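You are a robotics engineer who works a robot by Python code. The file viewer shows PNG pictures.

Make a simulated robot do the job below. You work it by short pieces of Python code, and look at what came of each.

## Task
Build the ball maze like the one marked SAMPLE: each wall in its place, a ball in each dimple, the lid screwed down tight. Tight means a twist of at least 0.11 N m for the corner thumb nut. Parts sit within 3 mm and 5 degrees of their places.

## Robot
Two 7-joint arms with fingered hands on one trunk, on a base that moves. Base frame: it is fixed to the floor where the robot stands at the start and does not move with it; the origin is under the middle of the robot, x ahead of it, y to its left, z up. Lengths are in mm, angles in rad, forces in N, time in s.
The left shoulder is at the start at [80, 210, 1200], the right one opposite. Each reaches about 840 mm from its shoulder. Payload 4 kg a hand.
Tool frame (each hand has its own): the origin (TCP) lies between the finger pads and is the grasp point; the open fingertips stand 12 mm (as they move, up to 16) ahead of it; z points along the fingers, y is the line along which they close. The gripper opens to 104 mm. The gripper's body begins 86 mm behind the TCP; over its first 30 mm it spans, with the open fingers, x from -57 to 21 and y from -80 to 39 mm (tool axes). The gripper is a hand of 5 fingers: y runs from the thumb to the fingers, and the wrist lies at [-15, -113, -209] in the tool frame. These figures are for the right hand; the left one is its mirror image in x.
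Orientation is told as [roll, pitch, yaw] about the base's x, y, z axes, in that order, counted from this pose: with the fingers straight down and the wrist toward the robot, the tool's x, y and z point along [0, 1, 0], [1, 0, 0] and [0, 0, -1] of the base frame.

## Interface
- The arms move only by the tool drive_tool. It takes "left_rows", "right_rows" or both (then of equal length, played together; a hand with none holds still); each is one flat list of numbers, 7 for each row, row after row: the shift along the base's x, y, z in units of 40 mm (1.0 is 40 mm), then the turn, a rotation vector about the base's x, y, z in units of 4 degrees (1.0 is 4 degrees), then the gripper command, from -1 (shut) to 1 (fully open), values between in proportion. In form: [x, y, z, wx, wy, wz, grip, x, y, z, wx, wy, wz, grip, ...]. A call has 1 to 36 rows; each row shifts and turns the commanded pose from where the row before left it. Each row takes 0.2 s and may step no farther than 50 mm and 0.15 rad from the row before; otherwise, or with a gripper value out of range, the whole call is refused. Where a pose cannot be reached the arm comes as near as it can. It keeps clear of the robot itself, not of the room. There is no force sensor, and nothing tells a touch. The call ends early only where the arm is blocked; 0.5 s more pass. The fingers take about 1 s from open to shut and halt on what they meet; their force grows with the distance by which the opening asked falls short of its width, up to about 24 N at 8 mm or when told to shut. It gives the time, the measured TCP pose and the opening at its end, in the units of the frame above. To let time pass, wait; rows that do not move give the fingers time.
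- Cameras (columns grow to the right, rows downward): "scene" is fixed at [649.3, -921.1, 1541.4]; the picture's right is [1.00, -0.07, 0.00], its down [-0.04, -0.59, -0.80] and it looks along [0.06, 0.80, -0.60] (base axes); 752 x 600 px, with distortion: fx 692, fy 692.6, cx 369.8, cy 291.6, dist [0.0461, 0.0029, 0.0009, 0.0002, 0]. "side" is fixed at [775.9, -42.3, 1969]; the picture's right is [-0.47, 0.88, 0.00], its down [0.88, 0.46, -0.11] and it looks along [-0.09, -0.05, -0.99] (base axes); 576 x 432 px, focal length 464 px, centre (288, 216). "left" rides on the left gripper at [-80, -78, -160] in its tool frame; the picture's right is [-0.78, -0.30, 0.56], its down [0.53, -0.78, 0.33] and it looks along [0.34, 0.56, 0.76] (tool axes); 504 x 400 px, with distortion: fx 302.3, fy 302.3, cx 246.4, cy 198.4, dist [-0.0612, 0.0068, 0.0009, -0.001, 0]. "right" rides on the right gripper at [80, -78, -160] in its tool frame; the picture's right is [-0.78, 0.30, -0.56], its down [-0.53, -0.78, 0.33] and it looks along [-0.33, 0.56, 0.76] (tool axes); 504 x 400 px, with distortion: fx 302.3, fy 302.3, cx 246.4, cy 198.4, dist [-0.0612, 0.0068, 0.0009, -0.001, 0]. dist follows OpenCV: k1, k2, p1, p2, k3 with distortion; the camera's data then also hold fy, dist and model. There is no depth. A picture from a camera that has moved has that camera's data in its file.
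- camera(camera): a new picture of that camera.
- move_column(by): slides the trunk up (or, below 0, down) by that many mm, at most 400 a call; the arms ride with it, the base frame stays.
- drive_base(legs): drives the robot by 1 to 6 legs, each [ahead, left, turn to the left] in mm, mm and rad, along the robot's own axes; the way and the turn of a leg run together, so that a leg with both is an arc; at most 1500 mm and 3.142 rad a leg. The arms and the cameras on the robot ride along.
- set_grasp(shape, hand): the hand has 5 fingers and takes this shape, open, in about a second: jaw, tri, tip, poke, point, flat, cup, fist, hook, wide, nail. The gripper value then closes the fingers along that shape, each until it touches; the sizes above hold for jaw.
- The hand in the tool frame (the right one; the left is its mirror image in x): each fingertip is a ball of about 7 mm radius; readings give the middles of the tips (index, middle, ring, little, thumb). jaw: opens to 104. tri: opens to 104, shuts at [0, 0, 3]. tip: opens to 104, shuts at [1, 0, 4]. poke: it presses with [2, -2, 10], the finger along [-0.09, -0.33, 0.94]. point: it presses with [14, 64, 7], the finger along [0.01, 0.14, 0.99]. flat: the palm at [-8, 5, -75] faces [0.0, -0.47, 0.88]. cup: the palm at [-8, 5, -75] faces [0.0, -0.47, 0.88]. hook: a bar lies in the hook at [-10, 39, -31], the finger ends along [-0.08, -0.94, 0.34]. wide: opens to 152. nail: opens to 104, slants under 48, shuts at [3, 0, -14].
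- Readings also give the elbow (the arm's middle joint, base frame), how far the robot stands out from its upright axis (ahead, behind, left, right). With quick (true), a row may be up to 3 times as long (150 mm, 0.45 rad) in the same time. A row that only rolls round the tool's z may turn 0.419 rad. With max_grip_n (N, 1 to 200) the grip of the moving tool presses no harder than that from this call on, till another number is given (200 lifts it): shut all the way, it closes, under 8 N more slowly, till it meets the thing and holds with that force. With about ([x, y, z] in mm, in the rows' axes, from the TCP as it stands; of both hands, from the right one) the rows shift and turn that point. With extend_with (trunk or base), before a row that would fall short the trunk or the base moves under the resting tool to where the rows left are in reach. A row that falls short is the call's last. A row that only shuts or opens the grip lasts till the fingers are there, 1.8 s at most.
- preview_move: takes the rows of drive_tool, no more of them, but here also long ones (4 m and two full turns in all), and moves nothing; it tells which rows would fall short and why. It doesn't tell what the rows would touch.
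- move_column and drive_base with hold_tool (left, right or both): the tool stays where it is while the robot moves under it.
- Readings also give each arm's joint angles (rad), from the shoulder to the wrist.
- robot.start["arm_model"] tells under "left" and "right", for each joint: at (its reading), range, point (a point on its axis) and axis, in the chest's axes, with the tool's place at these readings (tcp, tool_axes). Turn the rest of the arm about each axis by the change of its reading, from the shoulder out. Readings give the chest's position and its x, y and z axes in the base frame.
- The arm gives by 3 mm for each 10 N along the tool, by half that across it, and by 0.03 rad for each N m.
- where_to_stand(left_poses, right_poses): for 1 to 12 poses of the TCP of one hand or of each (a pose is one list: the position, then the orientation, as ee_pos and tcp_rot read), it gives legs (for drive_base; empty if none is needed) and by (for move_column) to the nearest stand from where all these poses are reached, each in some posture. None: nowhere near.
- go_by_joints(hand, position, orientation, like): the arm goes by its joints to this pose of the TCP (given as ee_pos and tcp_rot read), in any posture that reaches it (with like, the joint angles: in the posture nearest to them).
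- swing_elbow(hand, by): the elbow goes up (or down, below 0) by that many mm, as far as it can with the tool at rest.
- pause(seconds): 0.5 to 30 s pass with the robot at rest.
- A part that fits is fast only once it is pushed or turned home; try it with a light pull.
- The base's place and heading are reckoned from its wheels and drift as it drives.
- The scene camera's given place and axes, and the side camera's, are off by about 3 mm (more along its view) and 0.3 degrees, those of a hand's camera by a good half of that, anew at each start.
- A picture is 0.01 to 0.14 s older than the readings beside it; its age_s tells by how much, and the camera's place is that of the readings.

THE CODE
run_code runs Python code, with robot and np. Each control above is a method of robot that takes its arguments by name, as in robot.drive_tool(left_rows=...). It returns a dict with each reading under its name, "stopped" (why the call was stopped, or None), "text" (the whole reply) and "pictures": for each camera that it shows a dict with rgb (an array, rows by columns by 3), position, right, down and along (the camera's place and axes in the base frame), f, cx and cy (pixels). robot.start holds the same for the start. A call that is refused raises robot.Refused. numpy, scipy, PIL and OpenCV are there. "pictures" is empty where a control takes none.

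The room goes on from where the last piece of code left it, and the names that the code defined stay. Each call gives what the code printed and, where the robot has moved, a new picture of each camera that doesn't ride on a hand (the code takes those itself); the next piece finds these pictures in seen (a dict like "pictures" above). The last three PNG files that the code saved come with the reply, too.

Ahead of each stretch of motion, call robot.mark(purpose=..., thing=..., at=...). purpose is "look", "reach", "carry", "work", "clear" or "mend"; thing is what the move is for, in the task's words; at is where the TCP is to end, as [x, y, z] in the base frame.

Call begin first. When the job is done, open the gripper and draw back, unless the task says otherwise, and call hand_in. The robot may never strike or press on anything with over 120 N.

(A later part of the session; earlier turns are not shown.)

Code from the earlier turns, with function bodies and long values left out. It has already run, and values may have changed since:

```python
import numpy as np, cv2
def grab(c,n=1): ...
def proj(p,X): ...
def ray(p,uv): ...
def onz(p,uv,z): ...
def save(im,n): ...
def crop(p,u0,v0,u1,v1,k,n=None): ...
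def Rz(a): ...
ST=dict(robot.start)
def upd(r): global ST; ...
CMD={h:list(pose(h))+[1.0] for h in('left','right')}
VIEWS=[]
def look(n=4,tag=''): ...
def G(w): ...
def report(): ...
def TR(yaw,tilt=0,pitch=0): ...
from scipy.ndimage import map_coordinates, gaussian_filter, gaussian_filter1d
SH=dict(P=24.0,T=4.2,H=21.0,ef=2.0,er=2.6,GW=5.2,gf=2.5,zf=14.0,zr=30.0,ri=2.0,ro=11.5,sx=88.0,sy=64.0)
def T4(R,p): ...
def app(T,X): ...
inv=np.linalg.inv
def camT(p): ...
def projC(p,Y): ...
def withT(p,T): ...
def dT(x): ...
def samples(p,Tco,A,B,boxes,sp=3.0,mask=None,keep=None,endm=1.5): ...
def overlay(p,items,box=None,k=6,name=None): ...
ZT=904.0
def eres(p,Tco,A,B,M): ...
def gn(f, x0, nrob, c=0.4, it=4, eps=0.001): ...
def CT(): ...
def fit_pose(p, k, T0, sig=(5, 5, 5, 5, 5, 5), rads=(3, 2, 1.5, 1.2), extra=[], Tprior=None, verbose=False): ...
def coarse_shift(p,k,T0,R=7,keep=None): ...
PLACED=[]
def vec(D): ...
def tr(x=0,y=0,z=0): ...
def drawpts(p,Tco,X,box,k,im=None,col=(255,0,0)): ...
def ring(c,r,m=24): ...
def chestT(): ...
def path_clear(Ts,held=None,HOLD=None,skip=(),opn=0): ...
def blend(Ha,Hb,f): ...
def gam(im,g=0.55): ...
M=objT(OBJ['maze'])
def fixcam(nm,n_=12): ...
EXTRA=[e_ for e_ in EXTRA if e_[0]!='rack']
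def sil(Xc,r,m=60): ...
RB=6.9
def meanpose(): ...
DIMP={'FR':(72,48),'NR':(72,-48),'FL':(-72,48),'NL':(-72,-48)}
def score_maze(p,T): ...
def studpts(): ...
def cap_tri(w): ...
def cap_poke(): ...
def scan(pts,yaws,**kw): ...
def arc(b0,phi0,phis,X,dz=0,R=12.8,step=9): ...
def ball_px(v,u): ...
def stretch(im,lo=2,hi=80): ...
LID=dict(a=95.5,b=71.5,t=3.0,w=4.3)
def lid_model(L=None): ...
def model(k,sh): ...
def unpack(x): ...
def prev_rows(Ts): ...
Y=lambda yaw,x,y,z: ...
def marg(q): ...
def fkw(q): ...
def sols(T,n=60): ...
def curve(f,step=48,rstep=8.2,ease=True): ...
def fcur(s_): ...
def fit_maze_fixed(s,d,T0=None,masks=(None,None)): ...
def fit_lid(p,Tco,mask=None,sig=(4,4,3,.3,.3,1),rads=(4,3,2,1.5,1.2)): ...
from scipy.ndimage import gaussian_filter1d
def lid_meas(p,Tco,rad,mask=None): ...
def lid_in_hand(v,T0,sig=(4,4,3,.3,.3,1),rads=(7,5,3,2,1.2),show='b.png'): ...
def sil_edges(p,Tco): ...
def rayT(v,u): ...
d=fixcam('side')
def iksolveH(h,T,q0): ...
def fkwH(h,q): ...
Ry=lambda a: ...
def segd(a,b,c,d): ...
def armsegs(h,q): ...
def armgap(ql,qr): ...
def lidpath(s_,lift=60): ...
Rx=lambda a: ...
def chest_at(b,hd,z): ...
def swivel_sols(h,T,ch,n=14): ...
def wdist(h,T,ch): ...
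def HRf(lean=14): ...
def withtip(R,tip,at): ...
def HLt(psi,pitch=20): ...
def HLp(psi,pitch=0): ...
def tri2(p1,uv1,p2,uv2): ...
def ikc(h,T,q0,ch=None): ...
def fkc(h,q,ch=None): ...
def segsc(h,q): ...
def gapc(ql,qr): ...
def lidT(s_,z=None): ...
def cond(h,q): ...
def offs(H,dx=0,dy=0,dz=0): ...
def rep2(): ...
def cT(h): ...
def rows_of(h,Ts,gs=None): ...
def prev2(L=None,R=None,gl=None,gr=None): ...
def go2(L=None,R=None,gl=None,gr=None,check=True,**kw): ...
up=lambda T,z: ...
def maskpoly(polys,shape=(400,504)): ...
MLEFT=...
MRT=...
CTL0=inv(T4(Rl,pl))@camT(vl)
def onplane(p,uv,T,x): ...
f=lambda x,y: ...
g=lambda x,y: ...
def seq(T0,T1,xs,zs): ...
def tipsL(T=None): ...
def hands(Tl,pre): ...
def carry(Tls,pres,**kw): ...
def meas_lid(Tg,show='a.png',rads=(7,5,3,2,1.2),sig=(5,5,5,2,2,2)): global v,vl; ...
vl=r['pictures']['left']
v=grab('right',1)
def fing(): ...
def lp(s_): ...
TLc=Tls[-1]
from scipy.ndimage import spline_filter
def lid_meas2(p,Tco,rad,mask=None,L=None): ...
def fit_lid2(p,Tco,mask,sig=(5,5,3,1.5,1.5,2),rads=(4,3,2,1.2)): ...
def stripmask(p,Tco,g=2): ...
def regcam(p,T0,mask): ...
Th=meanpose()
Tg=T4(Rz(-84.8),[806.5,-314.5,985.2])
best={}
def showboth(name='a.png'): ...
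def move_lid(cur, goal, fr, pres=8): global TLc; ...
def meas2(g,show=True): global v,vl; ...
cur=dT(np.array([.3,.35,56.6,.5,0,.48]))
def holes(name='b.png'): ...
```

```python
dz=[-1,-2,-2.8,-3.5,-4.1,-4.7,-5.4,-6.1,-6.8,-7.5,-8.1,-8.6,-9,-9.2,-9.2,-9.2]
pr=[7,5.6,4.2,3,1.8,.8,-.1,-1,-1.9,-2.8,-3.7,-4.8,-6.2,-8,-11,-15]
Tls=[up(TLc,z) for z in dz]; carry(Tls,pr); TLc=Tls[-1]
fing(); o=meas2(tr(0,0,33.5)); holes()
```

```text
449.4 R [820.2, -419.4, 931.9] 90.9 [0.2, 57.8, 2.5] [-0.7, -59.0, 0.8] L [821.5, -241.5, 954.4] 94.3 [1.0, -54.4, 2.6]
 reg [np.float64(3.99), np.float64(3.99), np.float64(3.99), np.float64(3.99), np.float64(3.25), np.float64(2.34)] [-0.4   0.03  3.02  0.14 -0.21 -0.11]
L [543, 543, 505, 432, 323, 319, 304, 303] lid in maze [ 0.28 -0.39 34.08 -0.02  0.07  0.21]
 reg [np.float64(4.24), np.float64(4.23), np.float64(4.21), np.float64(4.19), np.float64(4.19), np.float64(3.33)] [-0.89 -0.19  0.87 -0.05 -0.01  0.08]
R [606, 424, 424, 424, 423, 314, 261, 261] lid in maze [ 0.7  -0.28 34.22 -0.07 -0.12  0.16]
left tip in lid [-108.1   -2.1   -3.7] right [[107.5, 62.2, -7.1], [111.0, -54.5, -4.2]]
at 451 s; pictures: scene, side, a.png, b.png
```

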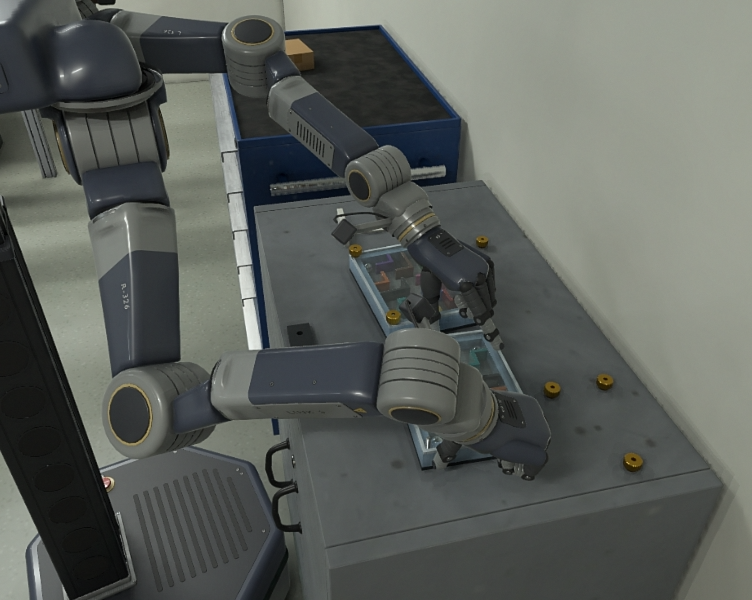

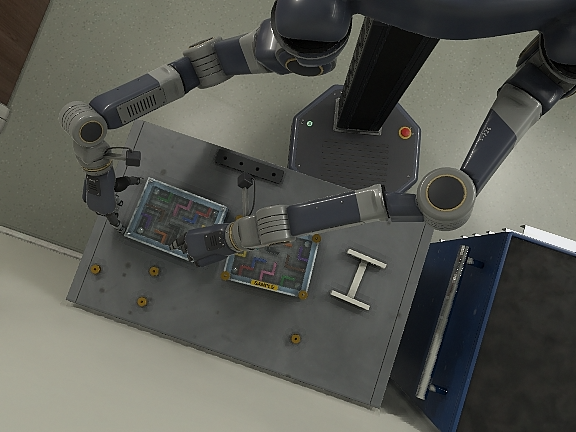

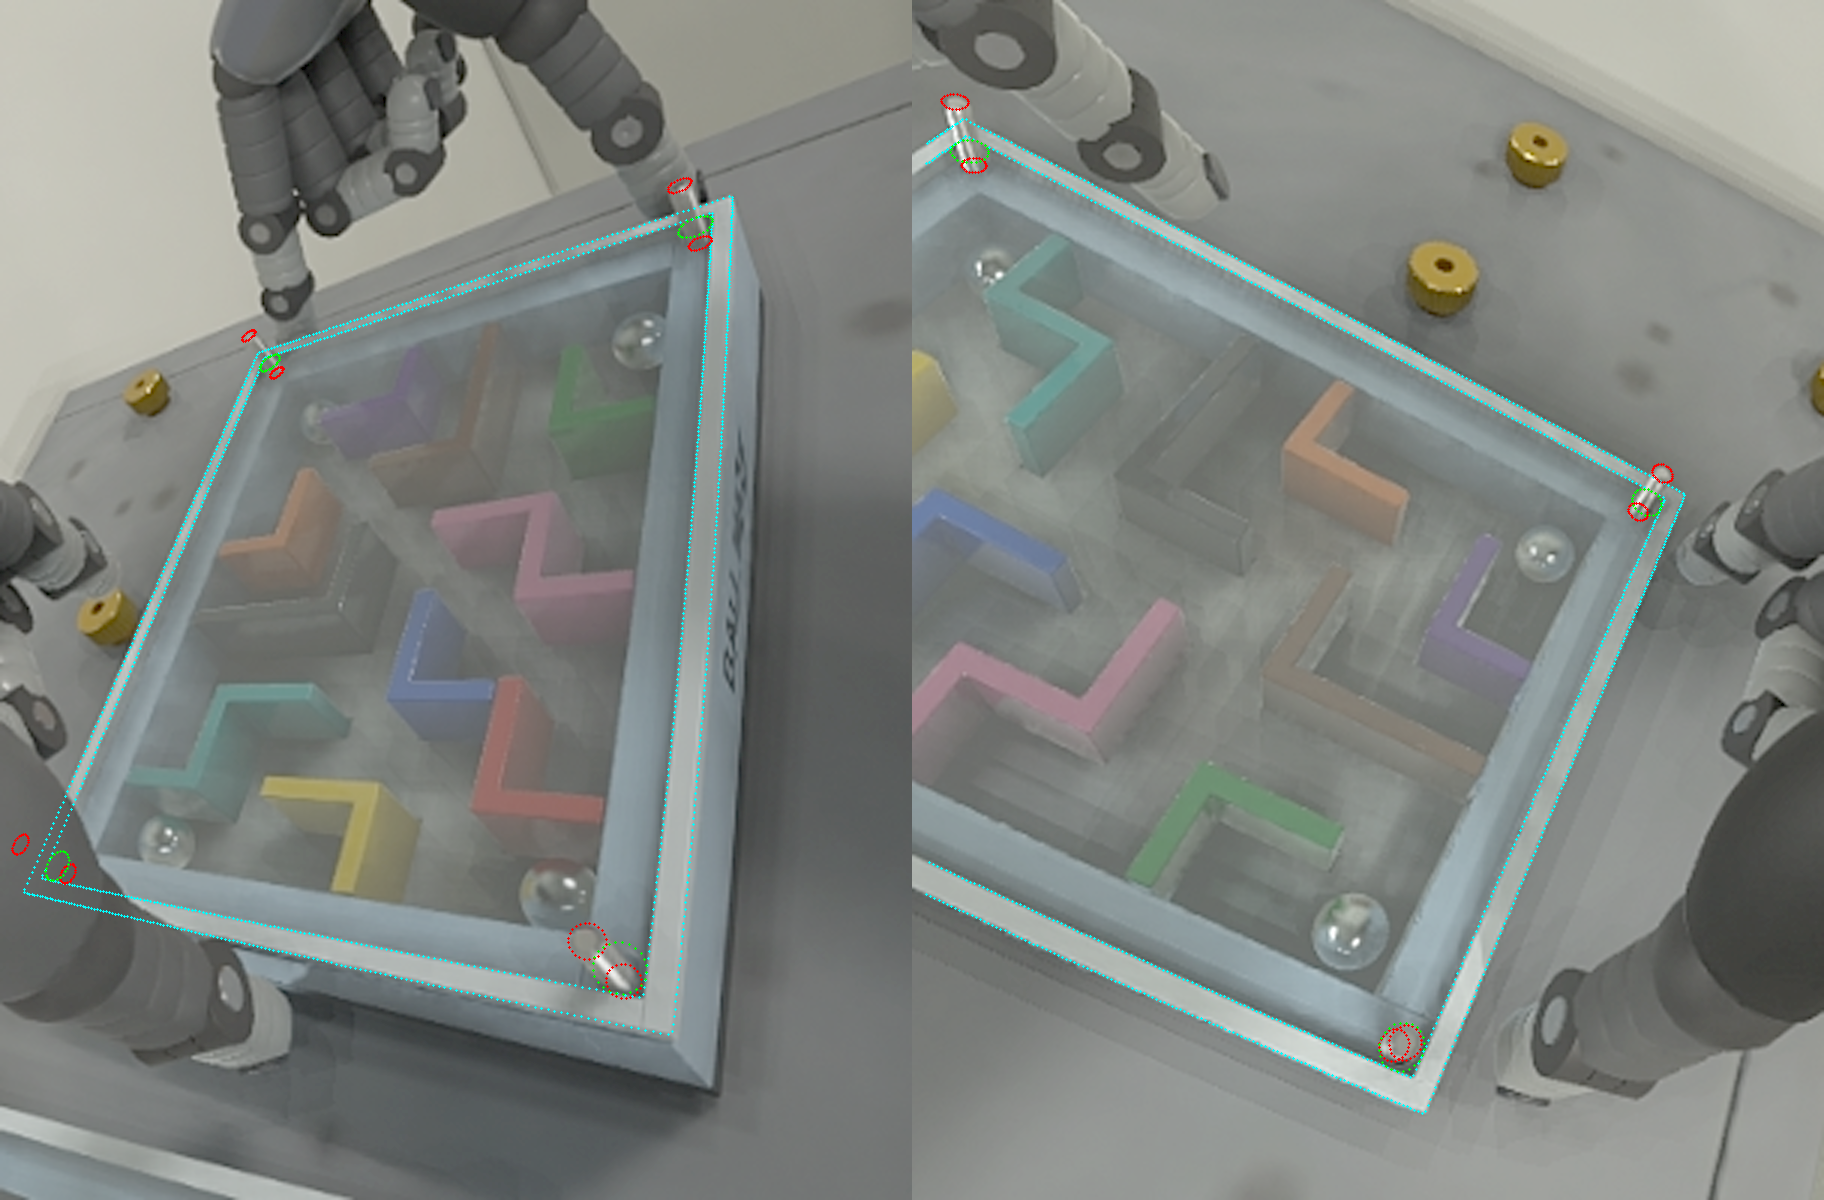

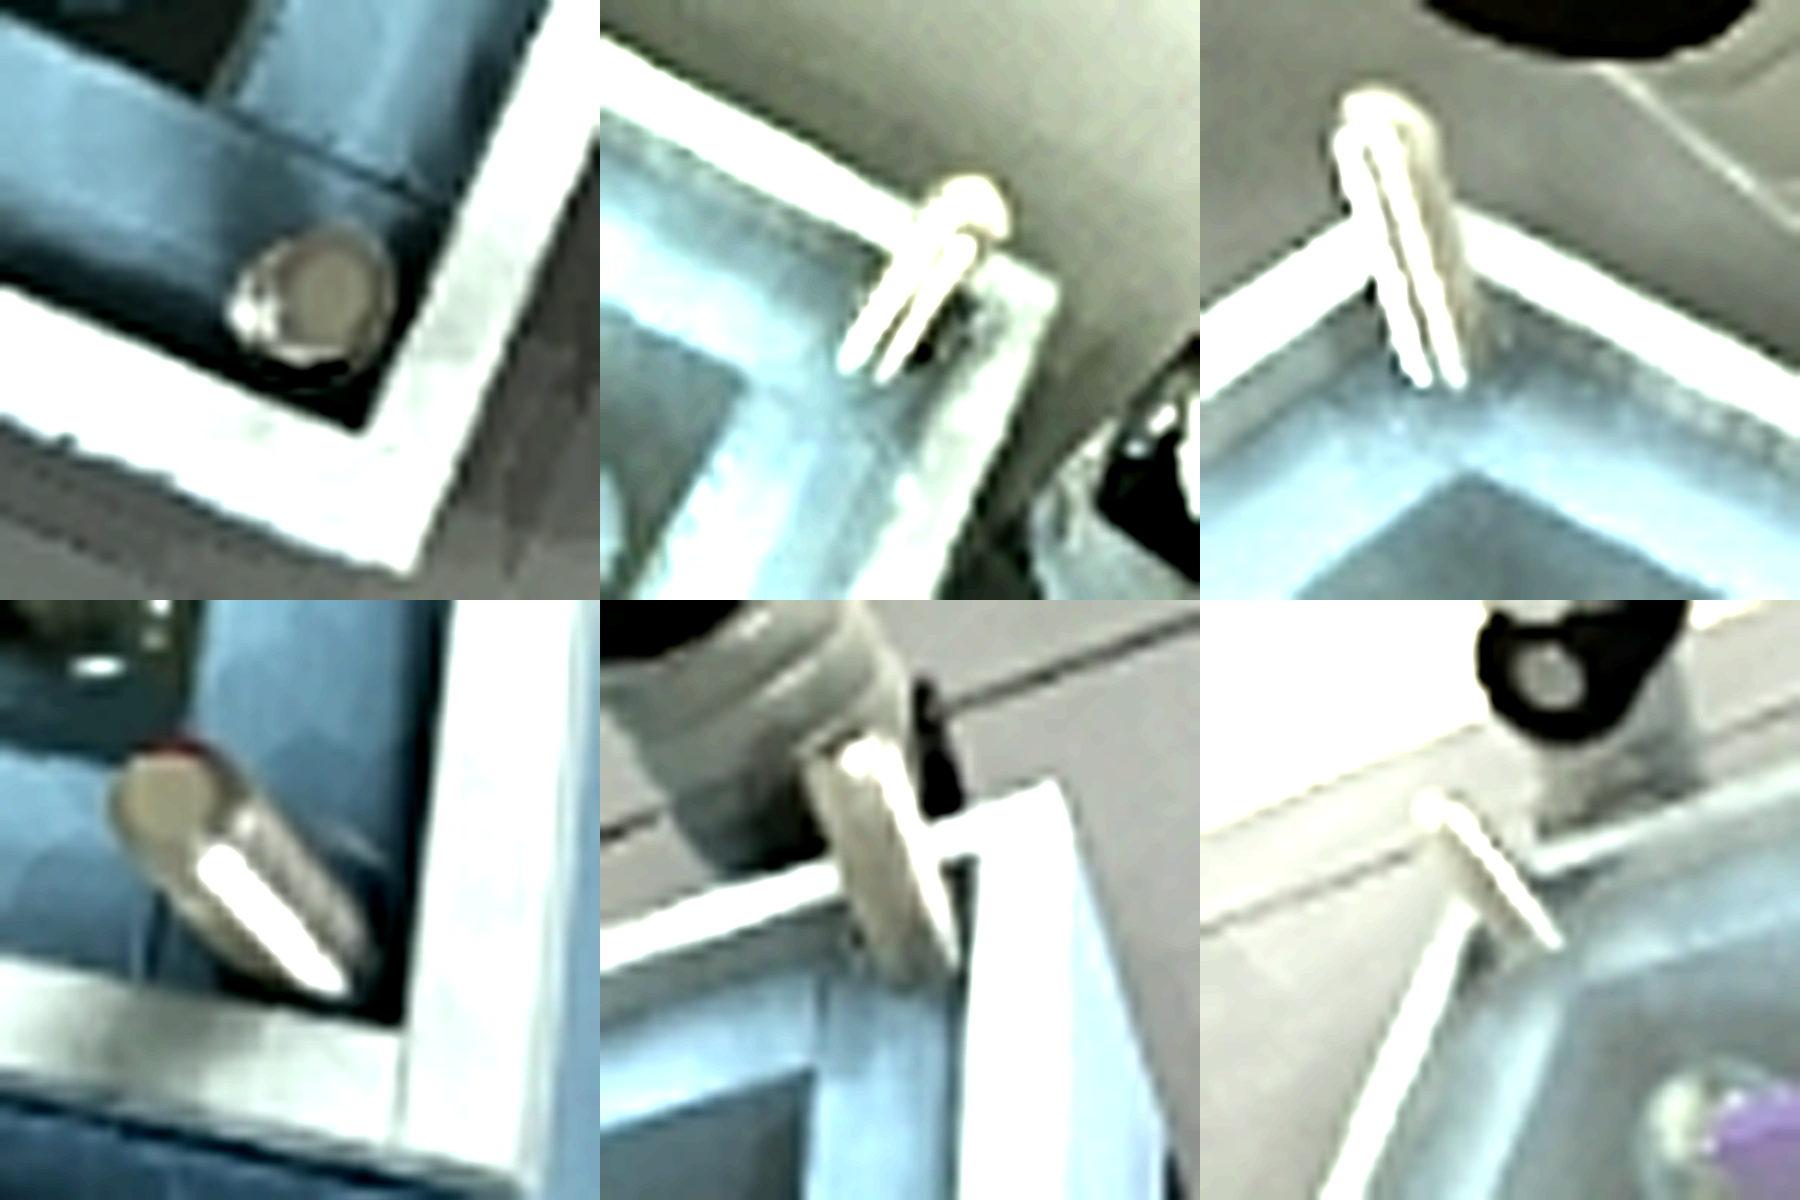

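```python
print(DIMP,RB,EXTRA)
def ballcheck(p_,Tm_):
    ims=[]
    for sx in(-1,1):
        for sy in(-1,1):
            X=np.array([sx*72.,sy*48.,SH['zf']+RB-1.2]); Xc=app(Tm_,X); u=projC(p_,Xc)
            if not(10<u[0]<494 and 10<u[1]<390): continue
            u0,v0=int(np.clip(u[0]-25,0,454)),int(np.clip(u[1]-25,0,350))
            ims.append(drawpts(p_,np.eye(4),sil(Xc,RB),(u0,v0,u0+50,v0+50),7))
    return ims
ims=ballcheck(vl,best['L'][1])+ballcheck(v,best['R'][1]); ims+= [ims[0]*0]*(8-len(ims))
save(gam(np.vstack([np.hstack(ims[:4]),np.hstack(ims[4:8])])),'a.png')
a=crop(v,150,30,230,115,10); b=crop(VIEWS[227],215,350,275,400,17)[:850,:1000]
save(gam(np.hstack([a,b])),'b.png')
save(gam(crop(d if False else fixcam('scene'),530,360,660,480,8)),'c.png')
```

```text
{'FR': (72, 48), 'NR': (72, -48), 'FL': (-72, 48), 'NL': (-72, -48)} 6.9 [('table', (560, -520, 800), (1080, 280, np.float64(900.6357445112055))), ('nut0', (973, -436, np.float64(900.6357445112055)), (997, -412, np.float64(916.6357445112055))), ('nut1', (915, -316, np.float64(900.6357445112055)), (939, -292, np.float64(916.6357445112055))), ('nut2', (987, -307, np.float64(900.6357445112055)), (1011, -283, np.float64(916.6357445112055))), ('nut3', (898, 35, np.float64(900.6357445112055)), (922, 59, np.float64(916.6357445112055)))]
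at 454 s; pictures: a.png, b.png, c.png
```

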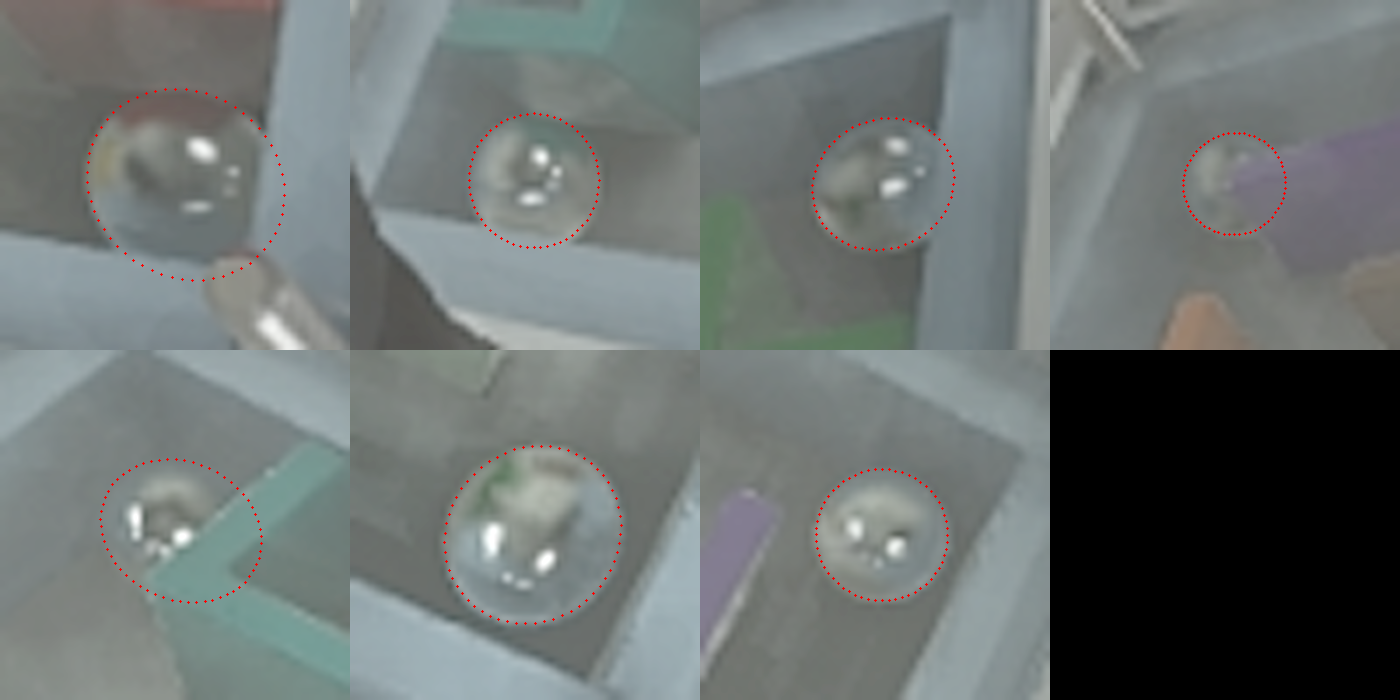

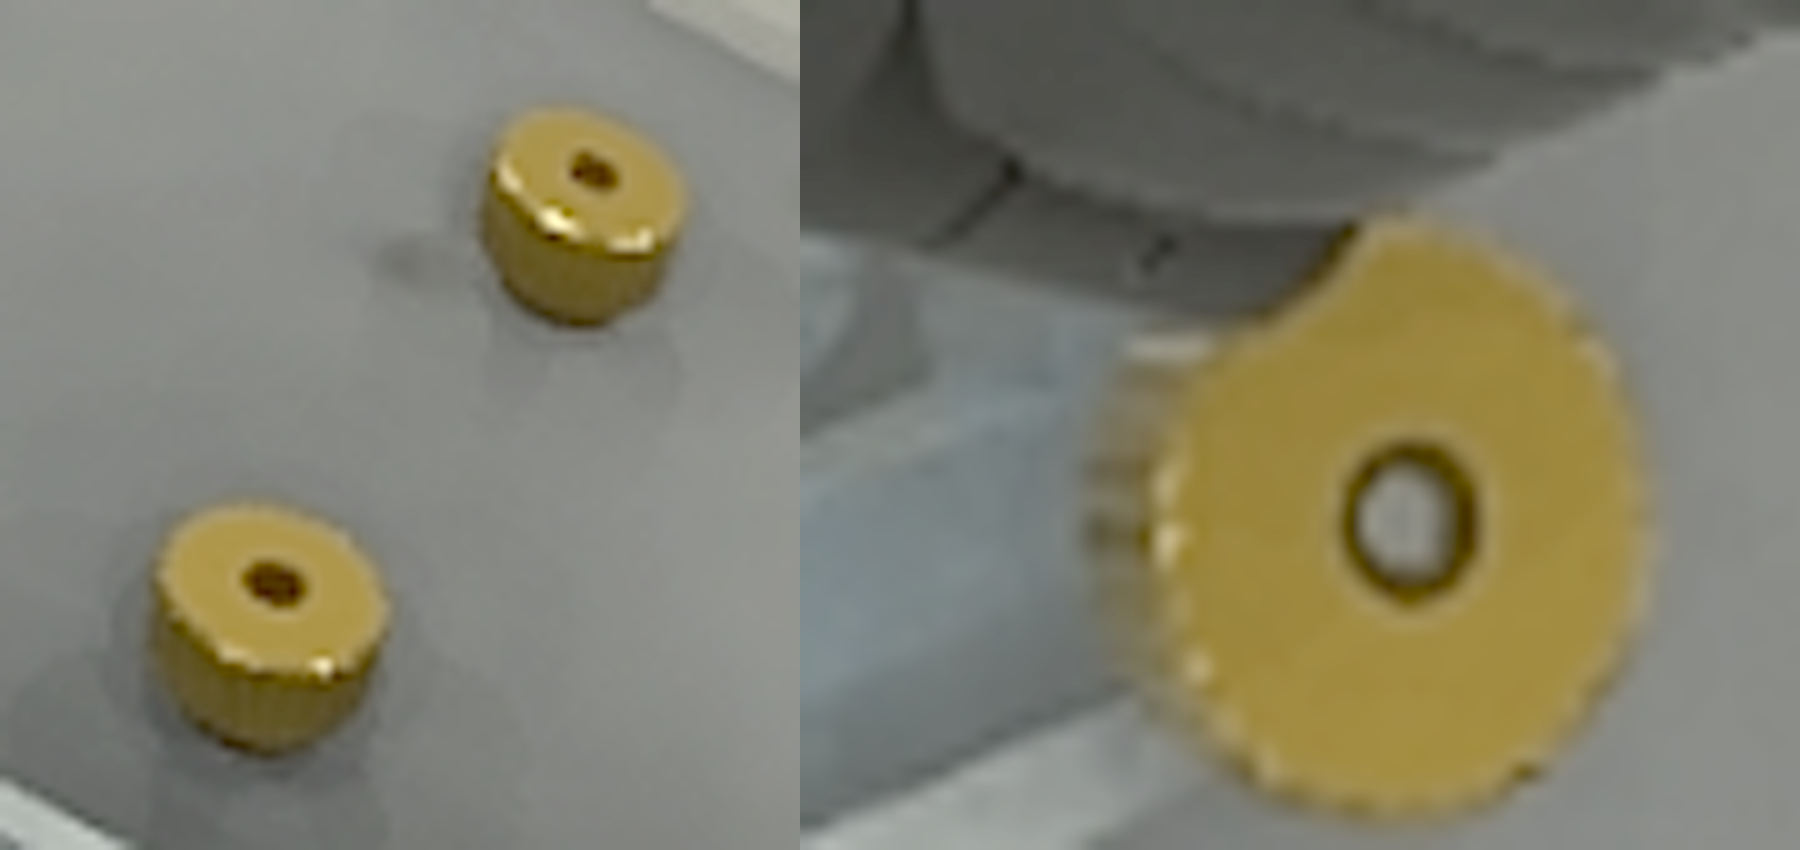

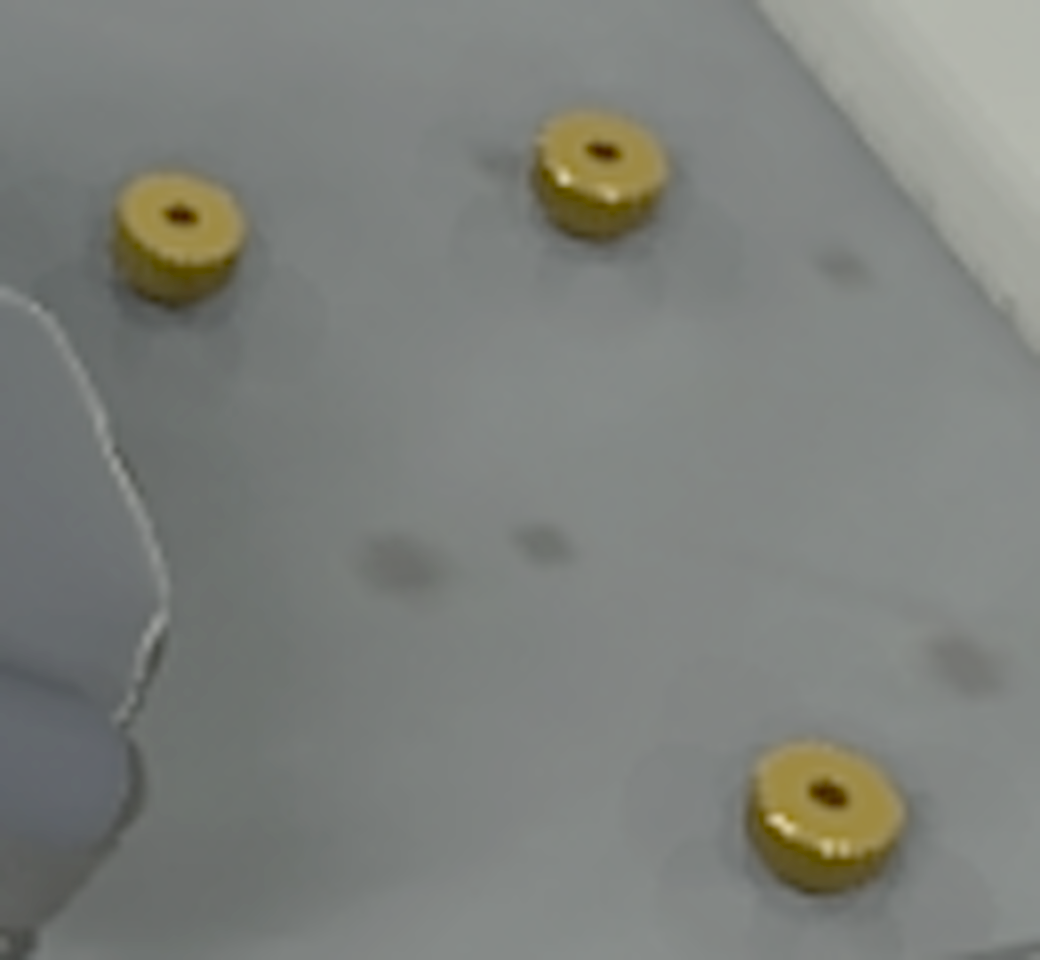

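```python
rep2()
s=fixcam('scene'); d=fixcam('side')
vR=withT(v,M@inv(best['R'][1])); vL=withT(vl,M@inv(best['L'][1]))
def chroma(p):
    if 'ch' not in p:
        a=p['rgb'].astype(float); p['ch']=gaussian_filter(((a[...,0]+a[...,1])/2-a[...,2])/(a.mean(2)+15),.4)
    return p['ch']
def hole_px(p,u0,rad):
    a=p['rgb'].astype(float).mean(2); ys,xs=np.mgrid[:a.shape[0],:a.shape[1]]; u=np.array(u0,float)
    for _ in range(4):
        m=np.hypot(xs-u[0],ys-u[1])<rad; top=np.percentile(a[m],80); w=np.clip(top*.93-a,0,None)*m
        u=np.array([(w*xs).sum(),(w*ys).sum()])/w.sum()
    return u
def trin(ps,us):
    A=np.zeros((3,3));b=np.zeros(3)
    for p_,u in zip(ps,us):
        r_=ray(p_,np.array(u,float)); r_=r_/np.linalg.norm(r_); Q=np.eye(3)-np.outer(r_,r_); w=1/np.linalg.norm(np.array(p_['position'])-[950,-300,915])**2; A+=Q*w; b+=Q@np.array(p_['position'])*w
    return np.linalg.solve(A,b)
NUT0=[(985,-424),(927,-304),(999,-295),(910,47)]
for i,c in enumerate(NUT0):
    ps=[];us=[]
    for nm,p_,rad in(('s',s,3.5),('d',d,2.2),('R',vR,4.5),('L',vL,3.5)):
        u=proj(p_,[c[0],c[1],ZT+16]); h_,w_=p_['rgb'].shape[:2]
        if not(8<u[0]<w_-8 and 8<u[1]<h_-8) or (np.array([c[0],c[1],ZT])-p_['position'])@p_['along']<0: continue
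        if chroma(p_)[int(u[1])-3:int(u[1])+4,int(u[0])-3:int(u[0])+4].mean()<.4: continue
        uh=hole_px(p_,u,rad); ps.append(p_); us.append(uh); print(i,nm,u.round(1),uh.round(2),onz(p_,uh,ZT+16).round(1))
    print('  tri',(trin(ps,us)-[0,0,ZT]).round(2))
```

```text
left [ 821.5 -241.5  954.4] [ -0.86 -19.25 -49.27] cmd [ 823.  -239.4  952.6] [ -0.67 -19.51 -49.37] w 94.3 idx [-0.4, 53.5, 4.1] th [1.0, -54.4, 2.6] 
    elbow [555.7, 143.9, 1196.5] q [-0.651, 1.475, -1.89, 0.639, 1.707, -0.319, 0.091]
right [ 820.2 -419.4  931.9] [14.09  0.86  7.73] cmd [ 819.6 -419.5  931.4] [14.07  0.8   7.8 ] w 90.9 idx [0.2, 57.8, 2.5] th [-0.7, -59.0, 0.8] 
    elbow [466.3, -391.6, 1009.1] q [1.656, 0.836, -0.785, 1.356, 1.107, -1.496, -0.407]
t 449.4 chest [268.4, -19.5, 1220.0] base [263.1, -19.0, 0.38]
0 s [633.7 455.8] [633.14 458.85] [ 982.7 -428.2  916.6]
0 d [ 94.7 269.6] [ 94.52 268.71] [ 983.4 -425.4  916.6]
0 R [311.6 122.4] [311.79 125.72] [ 980.9 -425.6  916.6]
  tri [ 984.03 -426.09   13.55]
1 s [552.3 383.9] [552.15 386.52] [ 925.5 -308.6  916.6]
1 d [153.7 271.4] [153.44 270.79] [ 926.1 -305.3  916.6]
1 R [175.9  84.4] [177.07  87.96] [ 924.1 -307.   916.6]
1 L [229.3 202.5] [232.07 202.2 ] [ 922.6 -304.4  916.6]
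  tri [ 926.45 -306.01   13.55]
2 s [605.3 376. ] [604.99 378.56] [ 996.9 -299.6  916.6]
2 d [141.5 302. ] [141.3  301.35] [ 998.  -296.1  916.6]
2 R [208.2  43.6] [208.89  46.83] [ 995.2 -298.   916.6]
  tri [ 998.52 -296.8    13.48]
3 s [481.5 237.3] [481.9  239.67] [909.1  39.8 916.6]
3 d [295.5 338.1] [295.35 338.49] [910.8  47.1 916.6]
  tri [911.32  47.54  10.95]
at 460 s; pictures: none, as the robot has not moved
```

```python
from scipy.optimize import least_squares
NS=dict(R=10.5,H=14.,h1=4.,r=7.)
def nut_outline(p,Tcn,N,m=72):
    # Tcn: nut->camera, origin at the bottom centre; returns outline points (px) by direction
    pts=np.vstack([ring([0,0,N['H']],N['R']-.3,90),ring([0,0,N['H']-.5],N['R'],90),ring([0,0,N['h1']],N['R'],90),ring([0,0,0],N['r'],90)])
    u=projC(p,app(Tcn,pts)); a_=np.linspace(0,2*np.pi,m,endpoint=False); nr=np.c_[np.cos(a_),np.sin(a_)]
    j=(u@nr.T).argmax(0); return u[j],nr,j//90
def nut_edges(p,Tcn,N,rad,mask=None,minst=.12):
    u,nr,part=nut_outline(p,Tcn,N); s_=np.arange(-rad-2,rad+2.01,.125); Q=u[:,None]+s_[None,:,None]*nr[:,None]
    a=p['rgb'].astype(float); 
    if 'yb' not in p: p['yb']=(a[...,0]+a[...,1])/2-a[...,2]
    pr=map_coordinates(p['yb'],[Q[...,1],Q[...,0]],order=1,mode='nearest'); g=-gaussian_filter1d(pr,4,axis=1,order=1,mode='nearest')*8
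    g[:,np.abs(s_)>rad]=0; j=g.argmax(1); st=g.max(1); w=np.clip(st/12,0,1)*(np.abs(s_[j])<rad-.1)
    cin=map_coordinates(chroma(p),(u+nr*(s_[j]-1.5)[:,None]).T[::-1],order=1); w*=cin>.3
    if mask is not None:
        ui=np.clip((u+nr*1.5).round().astype(int),0,[mask.shape[1]-1,mask.shape[0]-1]); w*=~mask[ui[:,1],ui[:,0]]
    return u+nr*s_[j][:,None],w
obs=[(vR,1),(vR,2),(s,0),(s,1),(s,2),(s,3),(d,0),(d,1),(d,2),(d,3)]
x=np.r_[10.5,14,4,7,984,-426,926.4,-306,998.5,-296.8,910.5,45]
for rad in(2.5,1.5,1.2):
    N=dict(zip(('R','H','h1','r'),x[:4])); TT=lambda y,i:T4(np.eye(3),[y[4+2*i],y[5+2*i],ZT])
    E=[nut_edges(p_,inv(camT(p_))@TT(x,i),N,rad) for p_,i in obs]
    def f(y):
        N=dict(zip(('R','H','h1','r'),y[:4])); out=[]
        for (p_,i),(e,w) in zip(obs,E):
            u,nr,_=nut_outline(p_,inv(camT(p_))@TT(y,i),N); out.append(((u-e)*nr).sum(1)*w*(1 if p_ is vR else .5))
        return np.concatenate(out+[(y[:4]-[10.5,14,4,7])*.1])
    x=least_squares(f,x,loss='soft_l1',f_scale=.3,diff_step=None).x
print(x.round(2)); NS=dict(zip(('R','H','h1','r'),x[:4])); NUTS=[x[4+2*i:6+2*i].copy() for i in range(4)]
def draw_nut(p,Tcn,N=None,k=10,half=22,im=None):
    N=NS if N is None else N; c=projC(p,app(Tcn,[0,0,7.])); h_,w_=p['rgb'].shape[:2]; u0,v0=int(np.clip(c[0]-half,0,w_-2*half)),int(np.clip(c[1]-half,0,h_-2*half)); box=(u0,v0,u0+2*half,v0+2*half)
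    im=drawpts(p,Tcn,np.vstack([ring([0,0,N['H']],N['R'],40),ring([0,0,N['H']],2.6,14)]),box,k); im=drawpts(p,Tcn,ring([0,0,N['h1']],N['R'],40),box,k,im,(0,255,0)); return drawpts(p,Tcn,ring([0,0,0],N['r'],30),box,k,im,(0,255,255))
ims=[draw_nut(p_,inv(camT(p_))@TT(x,i)) for p_,i in obs[:4]]
save(gam(np.hstack(ims)),'a.png')
# side view of a sample nut
for j in range(len(VIEWS)-1,0,-1): pass
save(gam(crop(VIEWS[227],0,140,60,200,12)),'b.png')
```

```text
[   9.37   13.63    5.16    6.01  984.16 -426.52  926.42 -306.05  998.44 -296.88  911.22   47.53]
at 460 s; pictures: a.png, b.png
```

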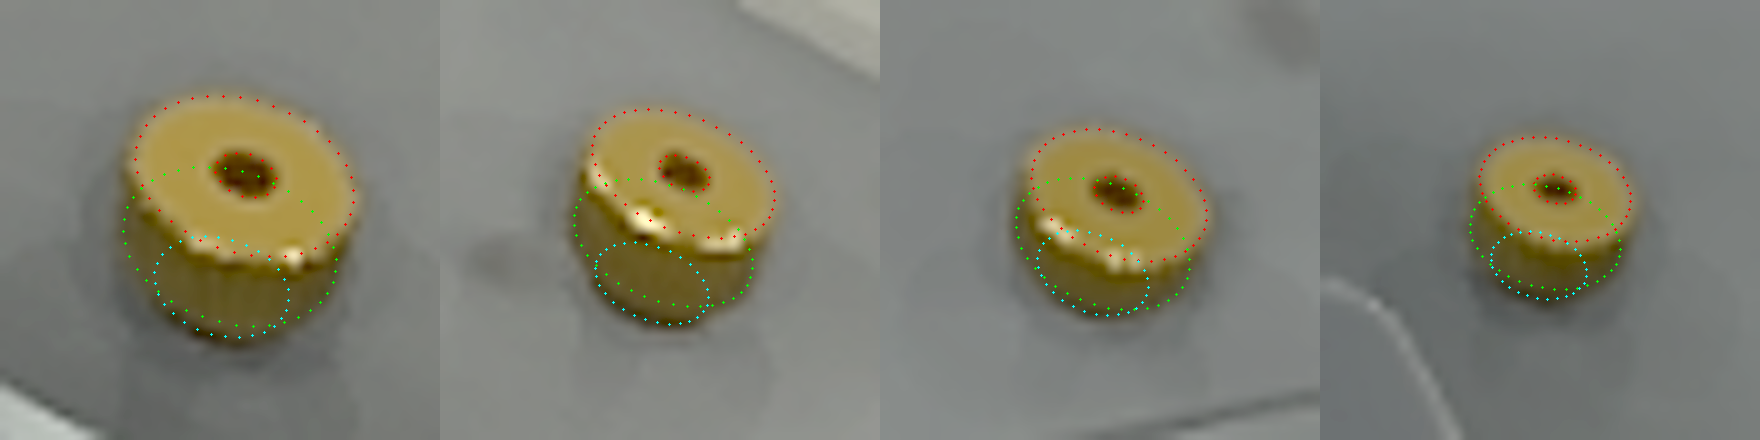

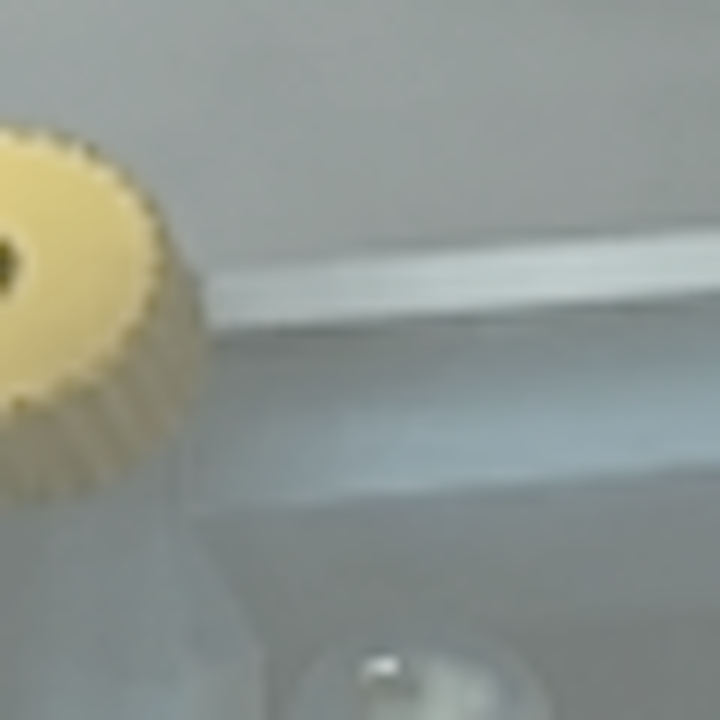

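```python
NS=dict(R=9.5,H=13.8,h1=5.1,r=6.0)
robot.mark(purpose='clear',thing='lid',at=[float(x) for x in CMD['right'][0]+[0,0,90]])
upd(robot.move_column(by=90))
for h in('left','right'): CMD[h][0]=CMD[h][0]+[0,0,90]
upd(robot.set_grasp(shape='tri',hand='right')); CMD['right'][2]=1.0
rep2()
NIN=np.array([-.25,1.0,3.5])       # where the nut's axis should sit in the tool (z = height of the tip centres)
def nutgrasp(c,yaw,zc): 
    R=TR(yaw); return T4(R,np.array([c[0],c[1],zc])-R@NIN)
TG=nutgrasp(NUTS[0],-20,ZT+10)
CAP2=cap_tri(36)
print(path_clear([TG,up(TG,30)],skip=('nut0','table')), wdist('right',TG,chestT()))
A0=cT('left'); A1=T4(TR(15),[530,400,1200]); B0=cT('right'); B1=up(TG,32)
def fl(x): 
    T=blend(A0,A1,x); T[2,3]+=30*np.sin(np.pi*x); return T
Ls=curve(fl); N=len(Ls); xs=np.clip(np.linspace(0,1,N+1)[1:]*1.25,0,1); xs=xs*xs*(3-2*xs)
Rs=seq(B0,B1,np.clip(xs*1.1,0,1),xs**2)
print(N,prev2(Ls,Rs)[:300]); print(path_clear(Rs,skip=('nut0',)))
```

```text
left [ 822.2 -242.3 1043.6] [ -0.97 -19.25 -49.27] cmd [ 823.  -239.4 1042.6] [ -0.67 -19.51 -49.37] w 94.3 idx [-0.4, 53.5, 4.1] th [1.0, -54.4, 2.6] 
    elbow [551.3, 140.6, 1289.6] q [-0.656, 1.482, -1.916, 0.635, 1.745, -0.309, 0.08]
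right [ 819.1 -419.9 1022.4] [14.09  0.86  7.73] cmd [ 819.6 -419.5 1021.4] [14.07  0.8   7.8 ] w 91.4 idx [8.5, 59.0, 2.0] th [-0.7, -59.0, 0.8] 
    elbow [463.4, -394.9, 1098.3] q [1.66, 0.838, -0.789, 1.354, 1.11, -1.494, -0.408]
t 462.8 chest [267.5, -21.8, 1310.8] base [263.2, -19.0, 0.38]
[(50.7, 0, 'idx3', 'roomwall'), (51.8, 0, 'th3', 'stud'), (52.4, 0, 'th3', 'rim'), (89.1, 0, 'th2', 'nut1')] 536.9039602268738
17 every row is in reach
left fingertips at the last pose, as now bent (base frame): [[581.0, 412.0, 1197.0], [524.0, 406.0, 1248.0], [517.0, 421.0, 1256.0], [513.0, 431.0, 1263.0], [478.0, 384.0, 1198.0]]
right fingertips at the last pose, as now bent (base frame): [[1042.0, -438.0, 945.0], [1036.0, -
[(34.3, 13, 'idxtip', 'table'), (50.7, 11, 'idx3', 'roomwall'), (53.1, 8, 'thumbtip', 'stud'), (57.9, 8, 'thumbtip', 'rim')]
at 463 s; pictures: scene, side
```

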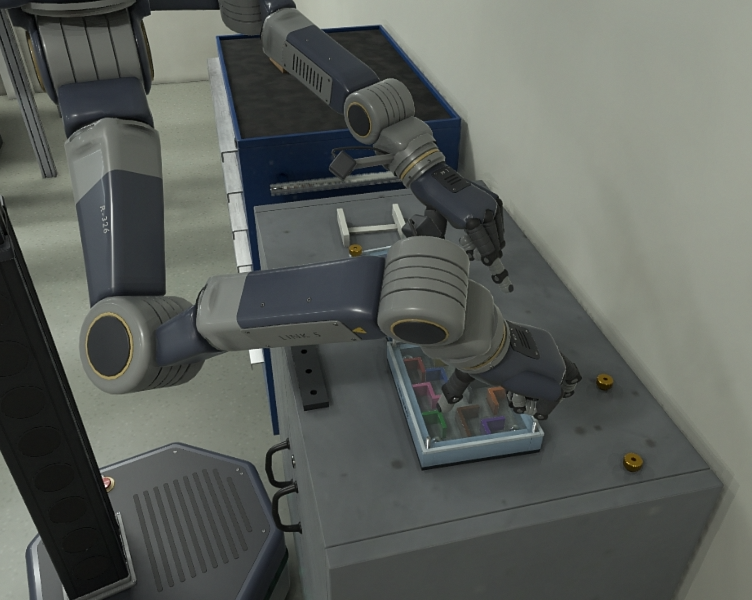

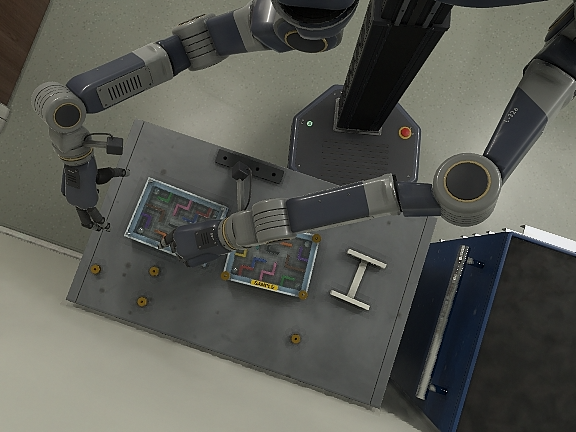

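```python
robot.mark(purpose='reach',thing='corner thumb nut',at=[float(x) for x in TG[:3,3]])
gr=list(np.interp(np.arange(1,N+1),[0,9],[1,G(36)])); gl=list(np.interp(np.arange(1,N+1),[0,4],[G(92),1]))
go2(Ls,Rs,gl,gr,max_grip_n=10); rep2(); print(ST['right_fingertips'])
v=look(); Th=meanpose(); Tcn=inv(Th@CT())@tr(NUTS[0][0],NUTS[0][1],ZT)
save(np.hstack([gam(crop(v,0,0,504,400,2)),gam(cv2.resize(draw_nut(v,Tcn,k=10,half=30),(800,800)))]),'a.png')
```

```text
left [ 531.1  399.  1198.5] [-0.06  0.17 14.9 ] cmd [ 530.  400. 1200.] [ 0.  0. 15.] w 96.4 idx [0.0, 57.0, 2.8] th [0.0, -60.3, 0.7] 
    elbow [143.4, 482.1, 1315.1] q [1.522, 1.62, -1.14, 2.129, 1.527, -1.346, 0.525]
right [ 984.4 -426.5  946.5] [  0.11   0.   -19.71] cmd [ 983.3 -425.9  946.1] [ -0.   0. -20.] w 34.8 idx [9.4, 26.0, 4.2] th [-0.2, -25.6, 2.6] 
    elbow [575.3, -365.3, 1130.1] q [1.178, 0.969, -0.883, 0.876, 0.56, -0.976, 0.223]
t 467.9 chest [266.3, -19.9, 1311.0] base [263.1, -19.0, 0.38]
[[9.4, 26.0, 4.2], [-9.0, 24.9, 3.8], [-25.5, -7.2, -56.4], [-35.7, -8.1, -61.8], [-0.2, -25.6, 2.6]]
at 469 s; pictures: scene, side, a.png
```

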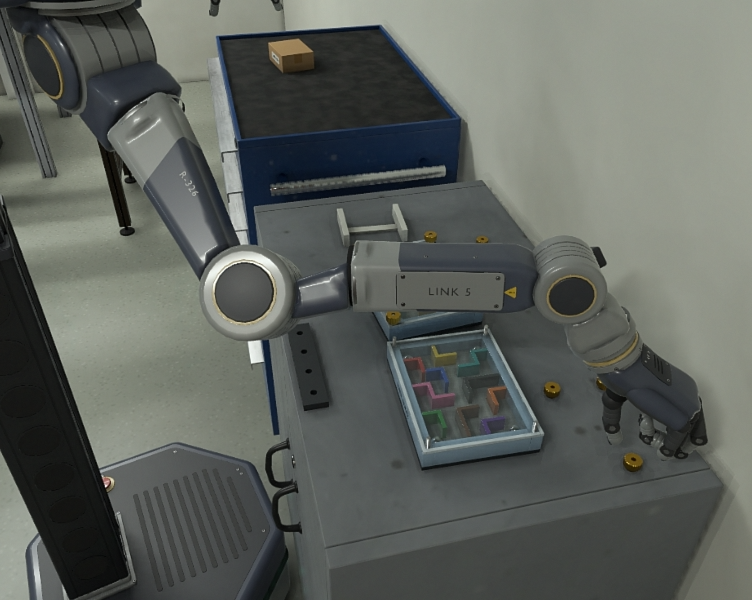

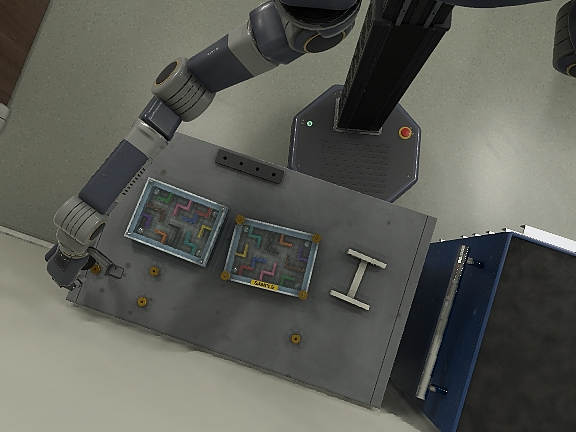

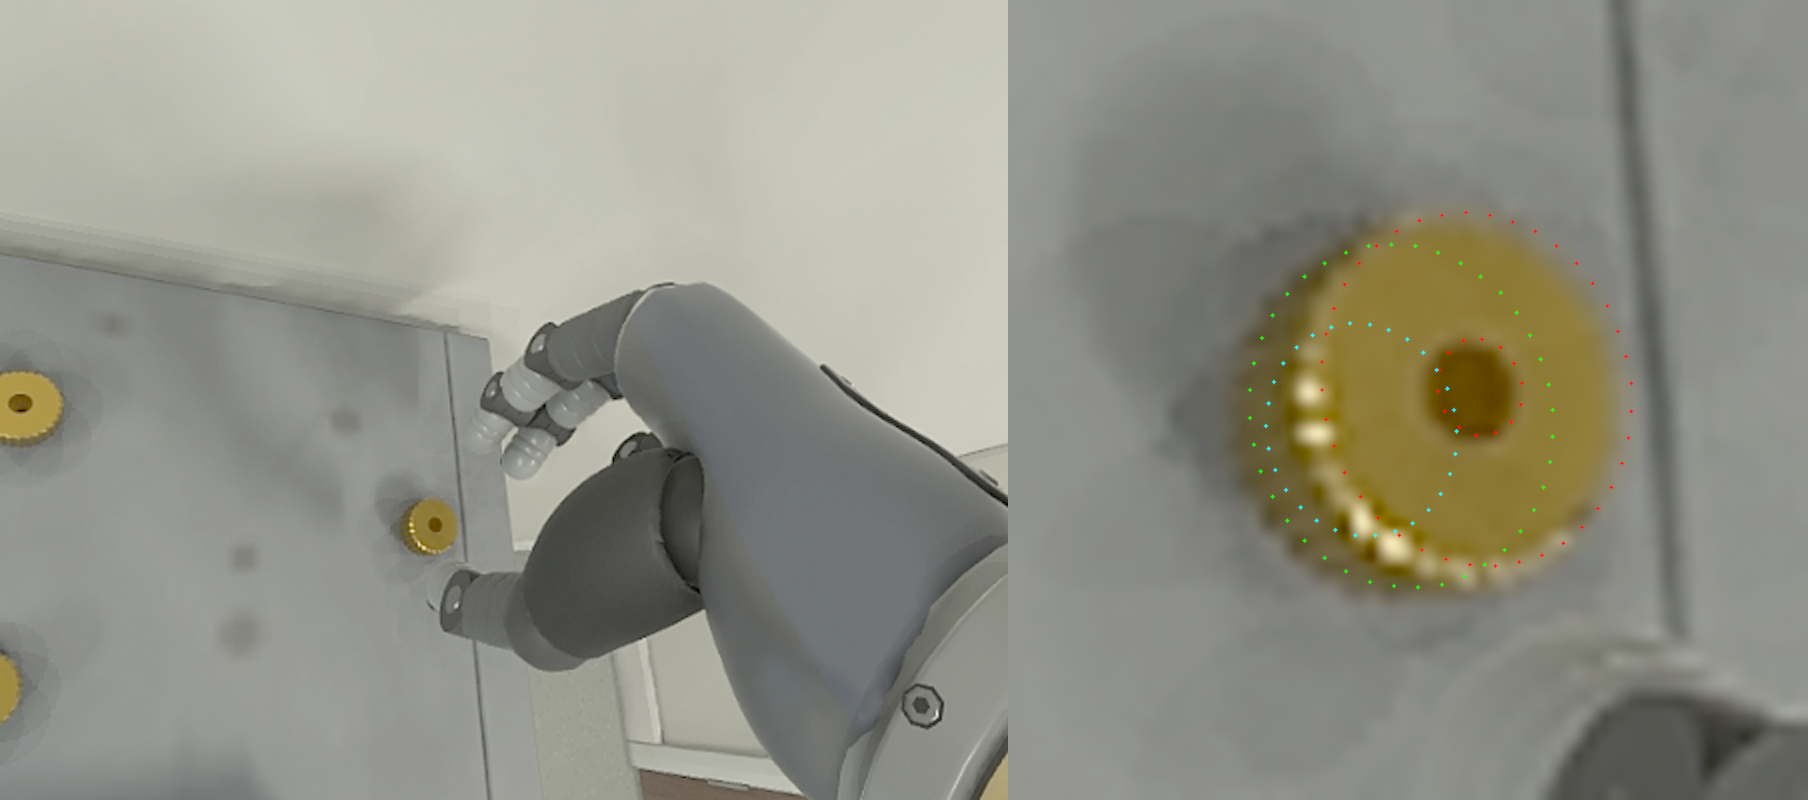

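```python
def see_nut(v,c,ztop,Th=None):
    Th=meanpose() if Th is None else Th; vv=withT(v,Th@CT()); u=proj(vv,[c[0],c[1],ztop])
    a=v['rgb'].astype(float); ch=chroma(v); 
    # darkest blob inside the brass near the guess
    g=gaussian_filter(a.mean(2),2.0); inb=gaussian_filter((ch>.45).astype(float),4)>.8
    ys,xs=np.mgrid[:400,:504]; m=inb&(np.hypot(xs-u[0],ys-u[1])<9); j=np.argmin(np.where(m,g,1e9)); u1=np.array([xs.ravel()[j],ys.ravel()[j]],float)
    uh=hole_px(v,u1,7.0); return onz(vv,uh,ztop),uh,Th
P,uh,Th=see_nut(v,NUTS[0],ZT+13.8); print(P.round(2),uh.round(2))
def descend_to(Tt,Th,fr=(.4,.75,.95,1),g=None):
    # Tt: wanted true pose; Th: measured pose now
    T1=cT('right').copy(); T1[:3,3]+=Tt[:3,3]-Th[:3,3]; T1[:3,:3]=Tt[:3,:3]@Th[:3,:3].T@T1[:3,:3]
    return seq(cT('right'),T1,np.clip(np.array(fr)*1.6,0,1),fr)
TG=nutgrasp(P,-20,ZT+10.0)
Ts=descend_to(TG,Th); go2(None,Ts,None,[G(36),G(32),G(28),G(28)])
report(); v=look(); P2,uh,Th=see_nut(v,P,ZT+13.8); print('nut top in tool',app(inv(Th),P2).round(2)); print(ST['right_fingertips'])
save(gam(crop(v,180,190,320,330,7)),'a.png')
```

```text
[ 983.74 -425.95  914.44] [217.15 262.01]
t 472.2 tcp [ 980.8 -424.3  913.8] [  0.06   0.11 -20.34] | cam [ 983.1 -425.8  914. ] [  0.08   0.   -20.26] | cmd [ 981.7 -424.3  913.8] [ -0.09   0.02 -20.28] 
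  w 28.0 tips [8.5, 21.3, 3.8] [0.3, -21.8, 2.8] elbow [572.6, -358.9, 1119.4] q [1.161, 0.927, -0.883, 0.824, 0.534, -0.901, 0.225] chest z 1311.0
nut top in tool [ 0.33  1.76 -0.43]
[[8.5, 21.3, 3.8], [-8.9, 21.0, 4.0], [-24.3, -7.5, -54.8], [-35.7, -8.1, -61.8], [0.3, -21.8, 2.8]]
at 473 s; pictures: scene, side, a.png
```

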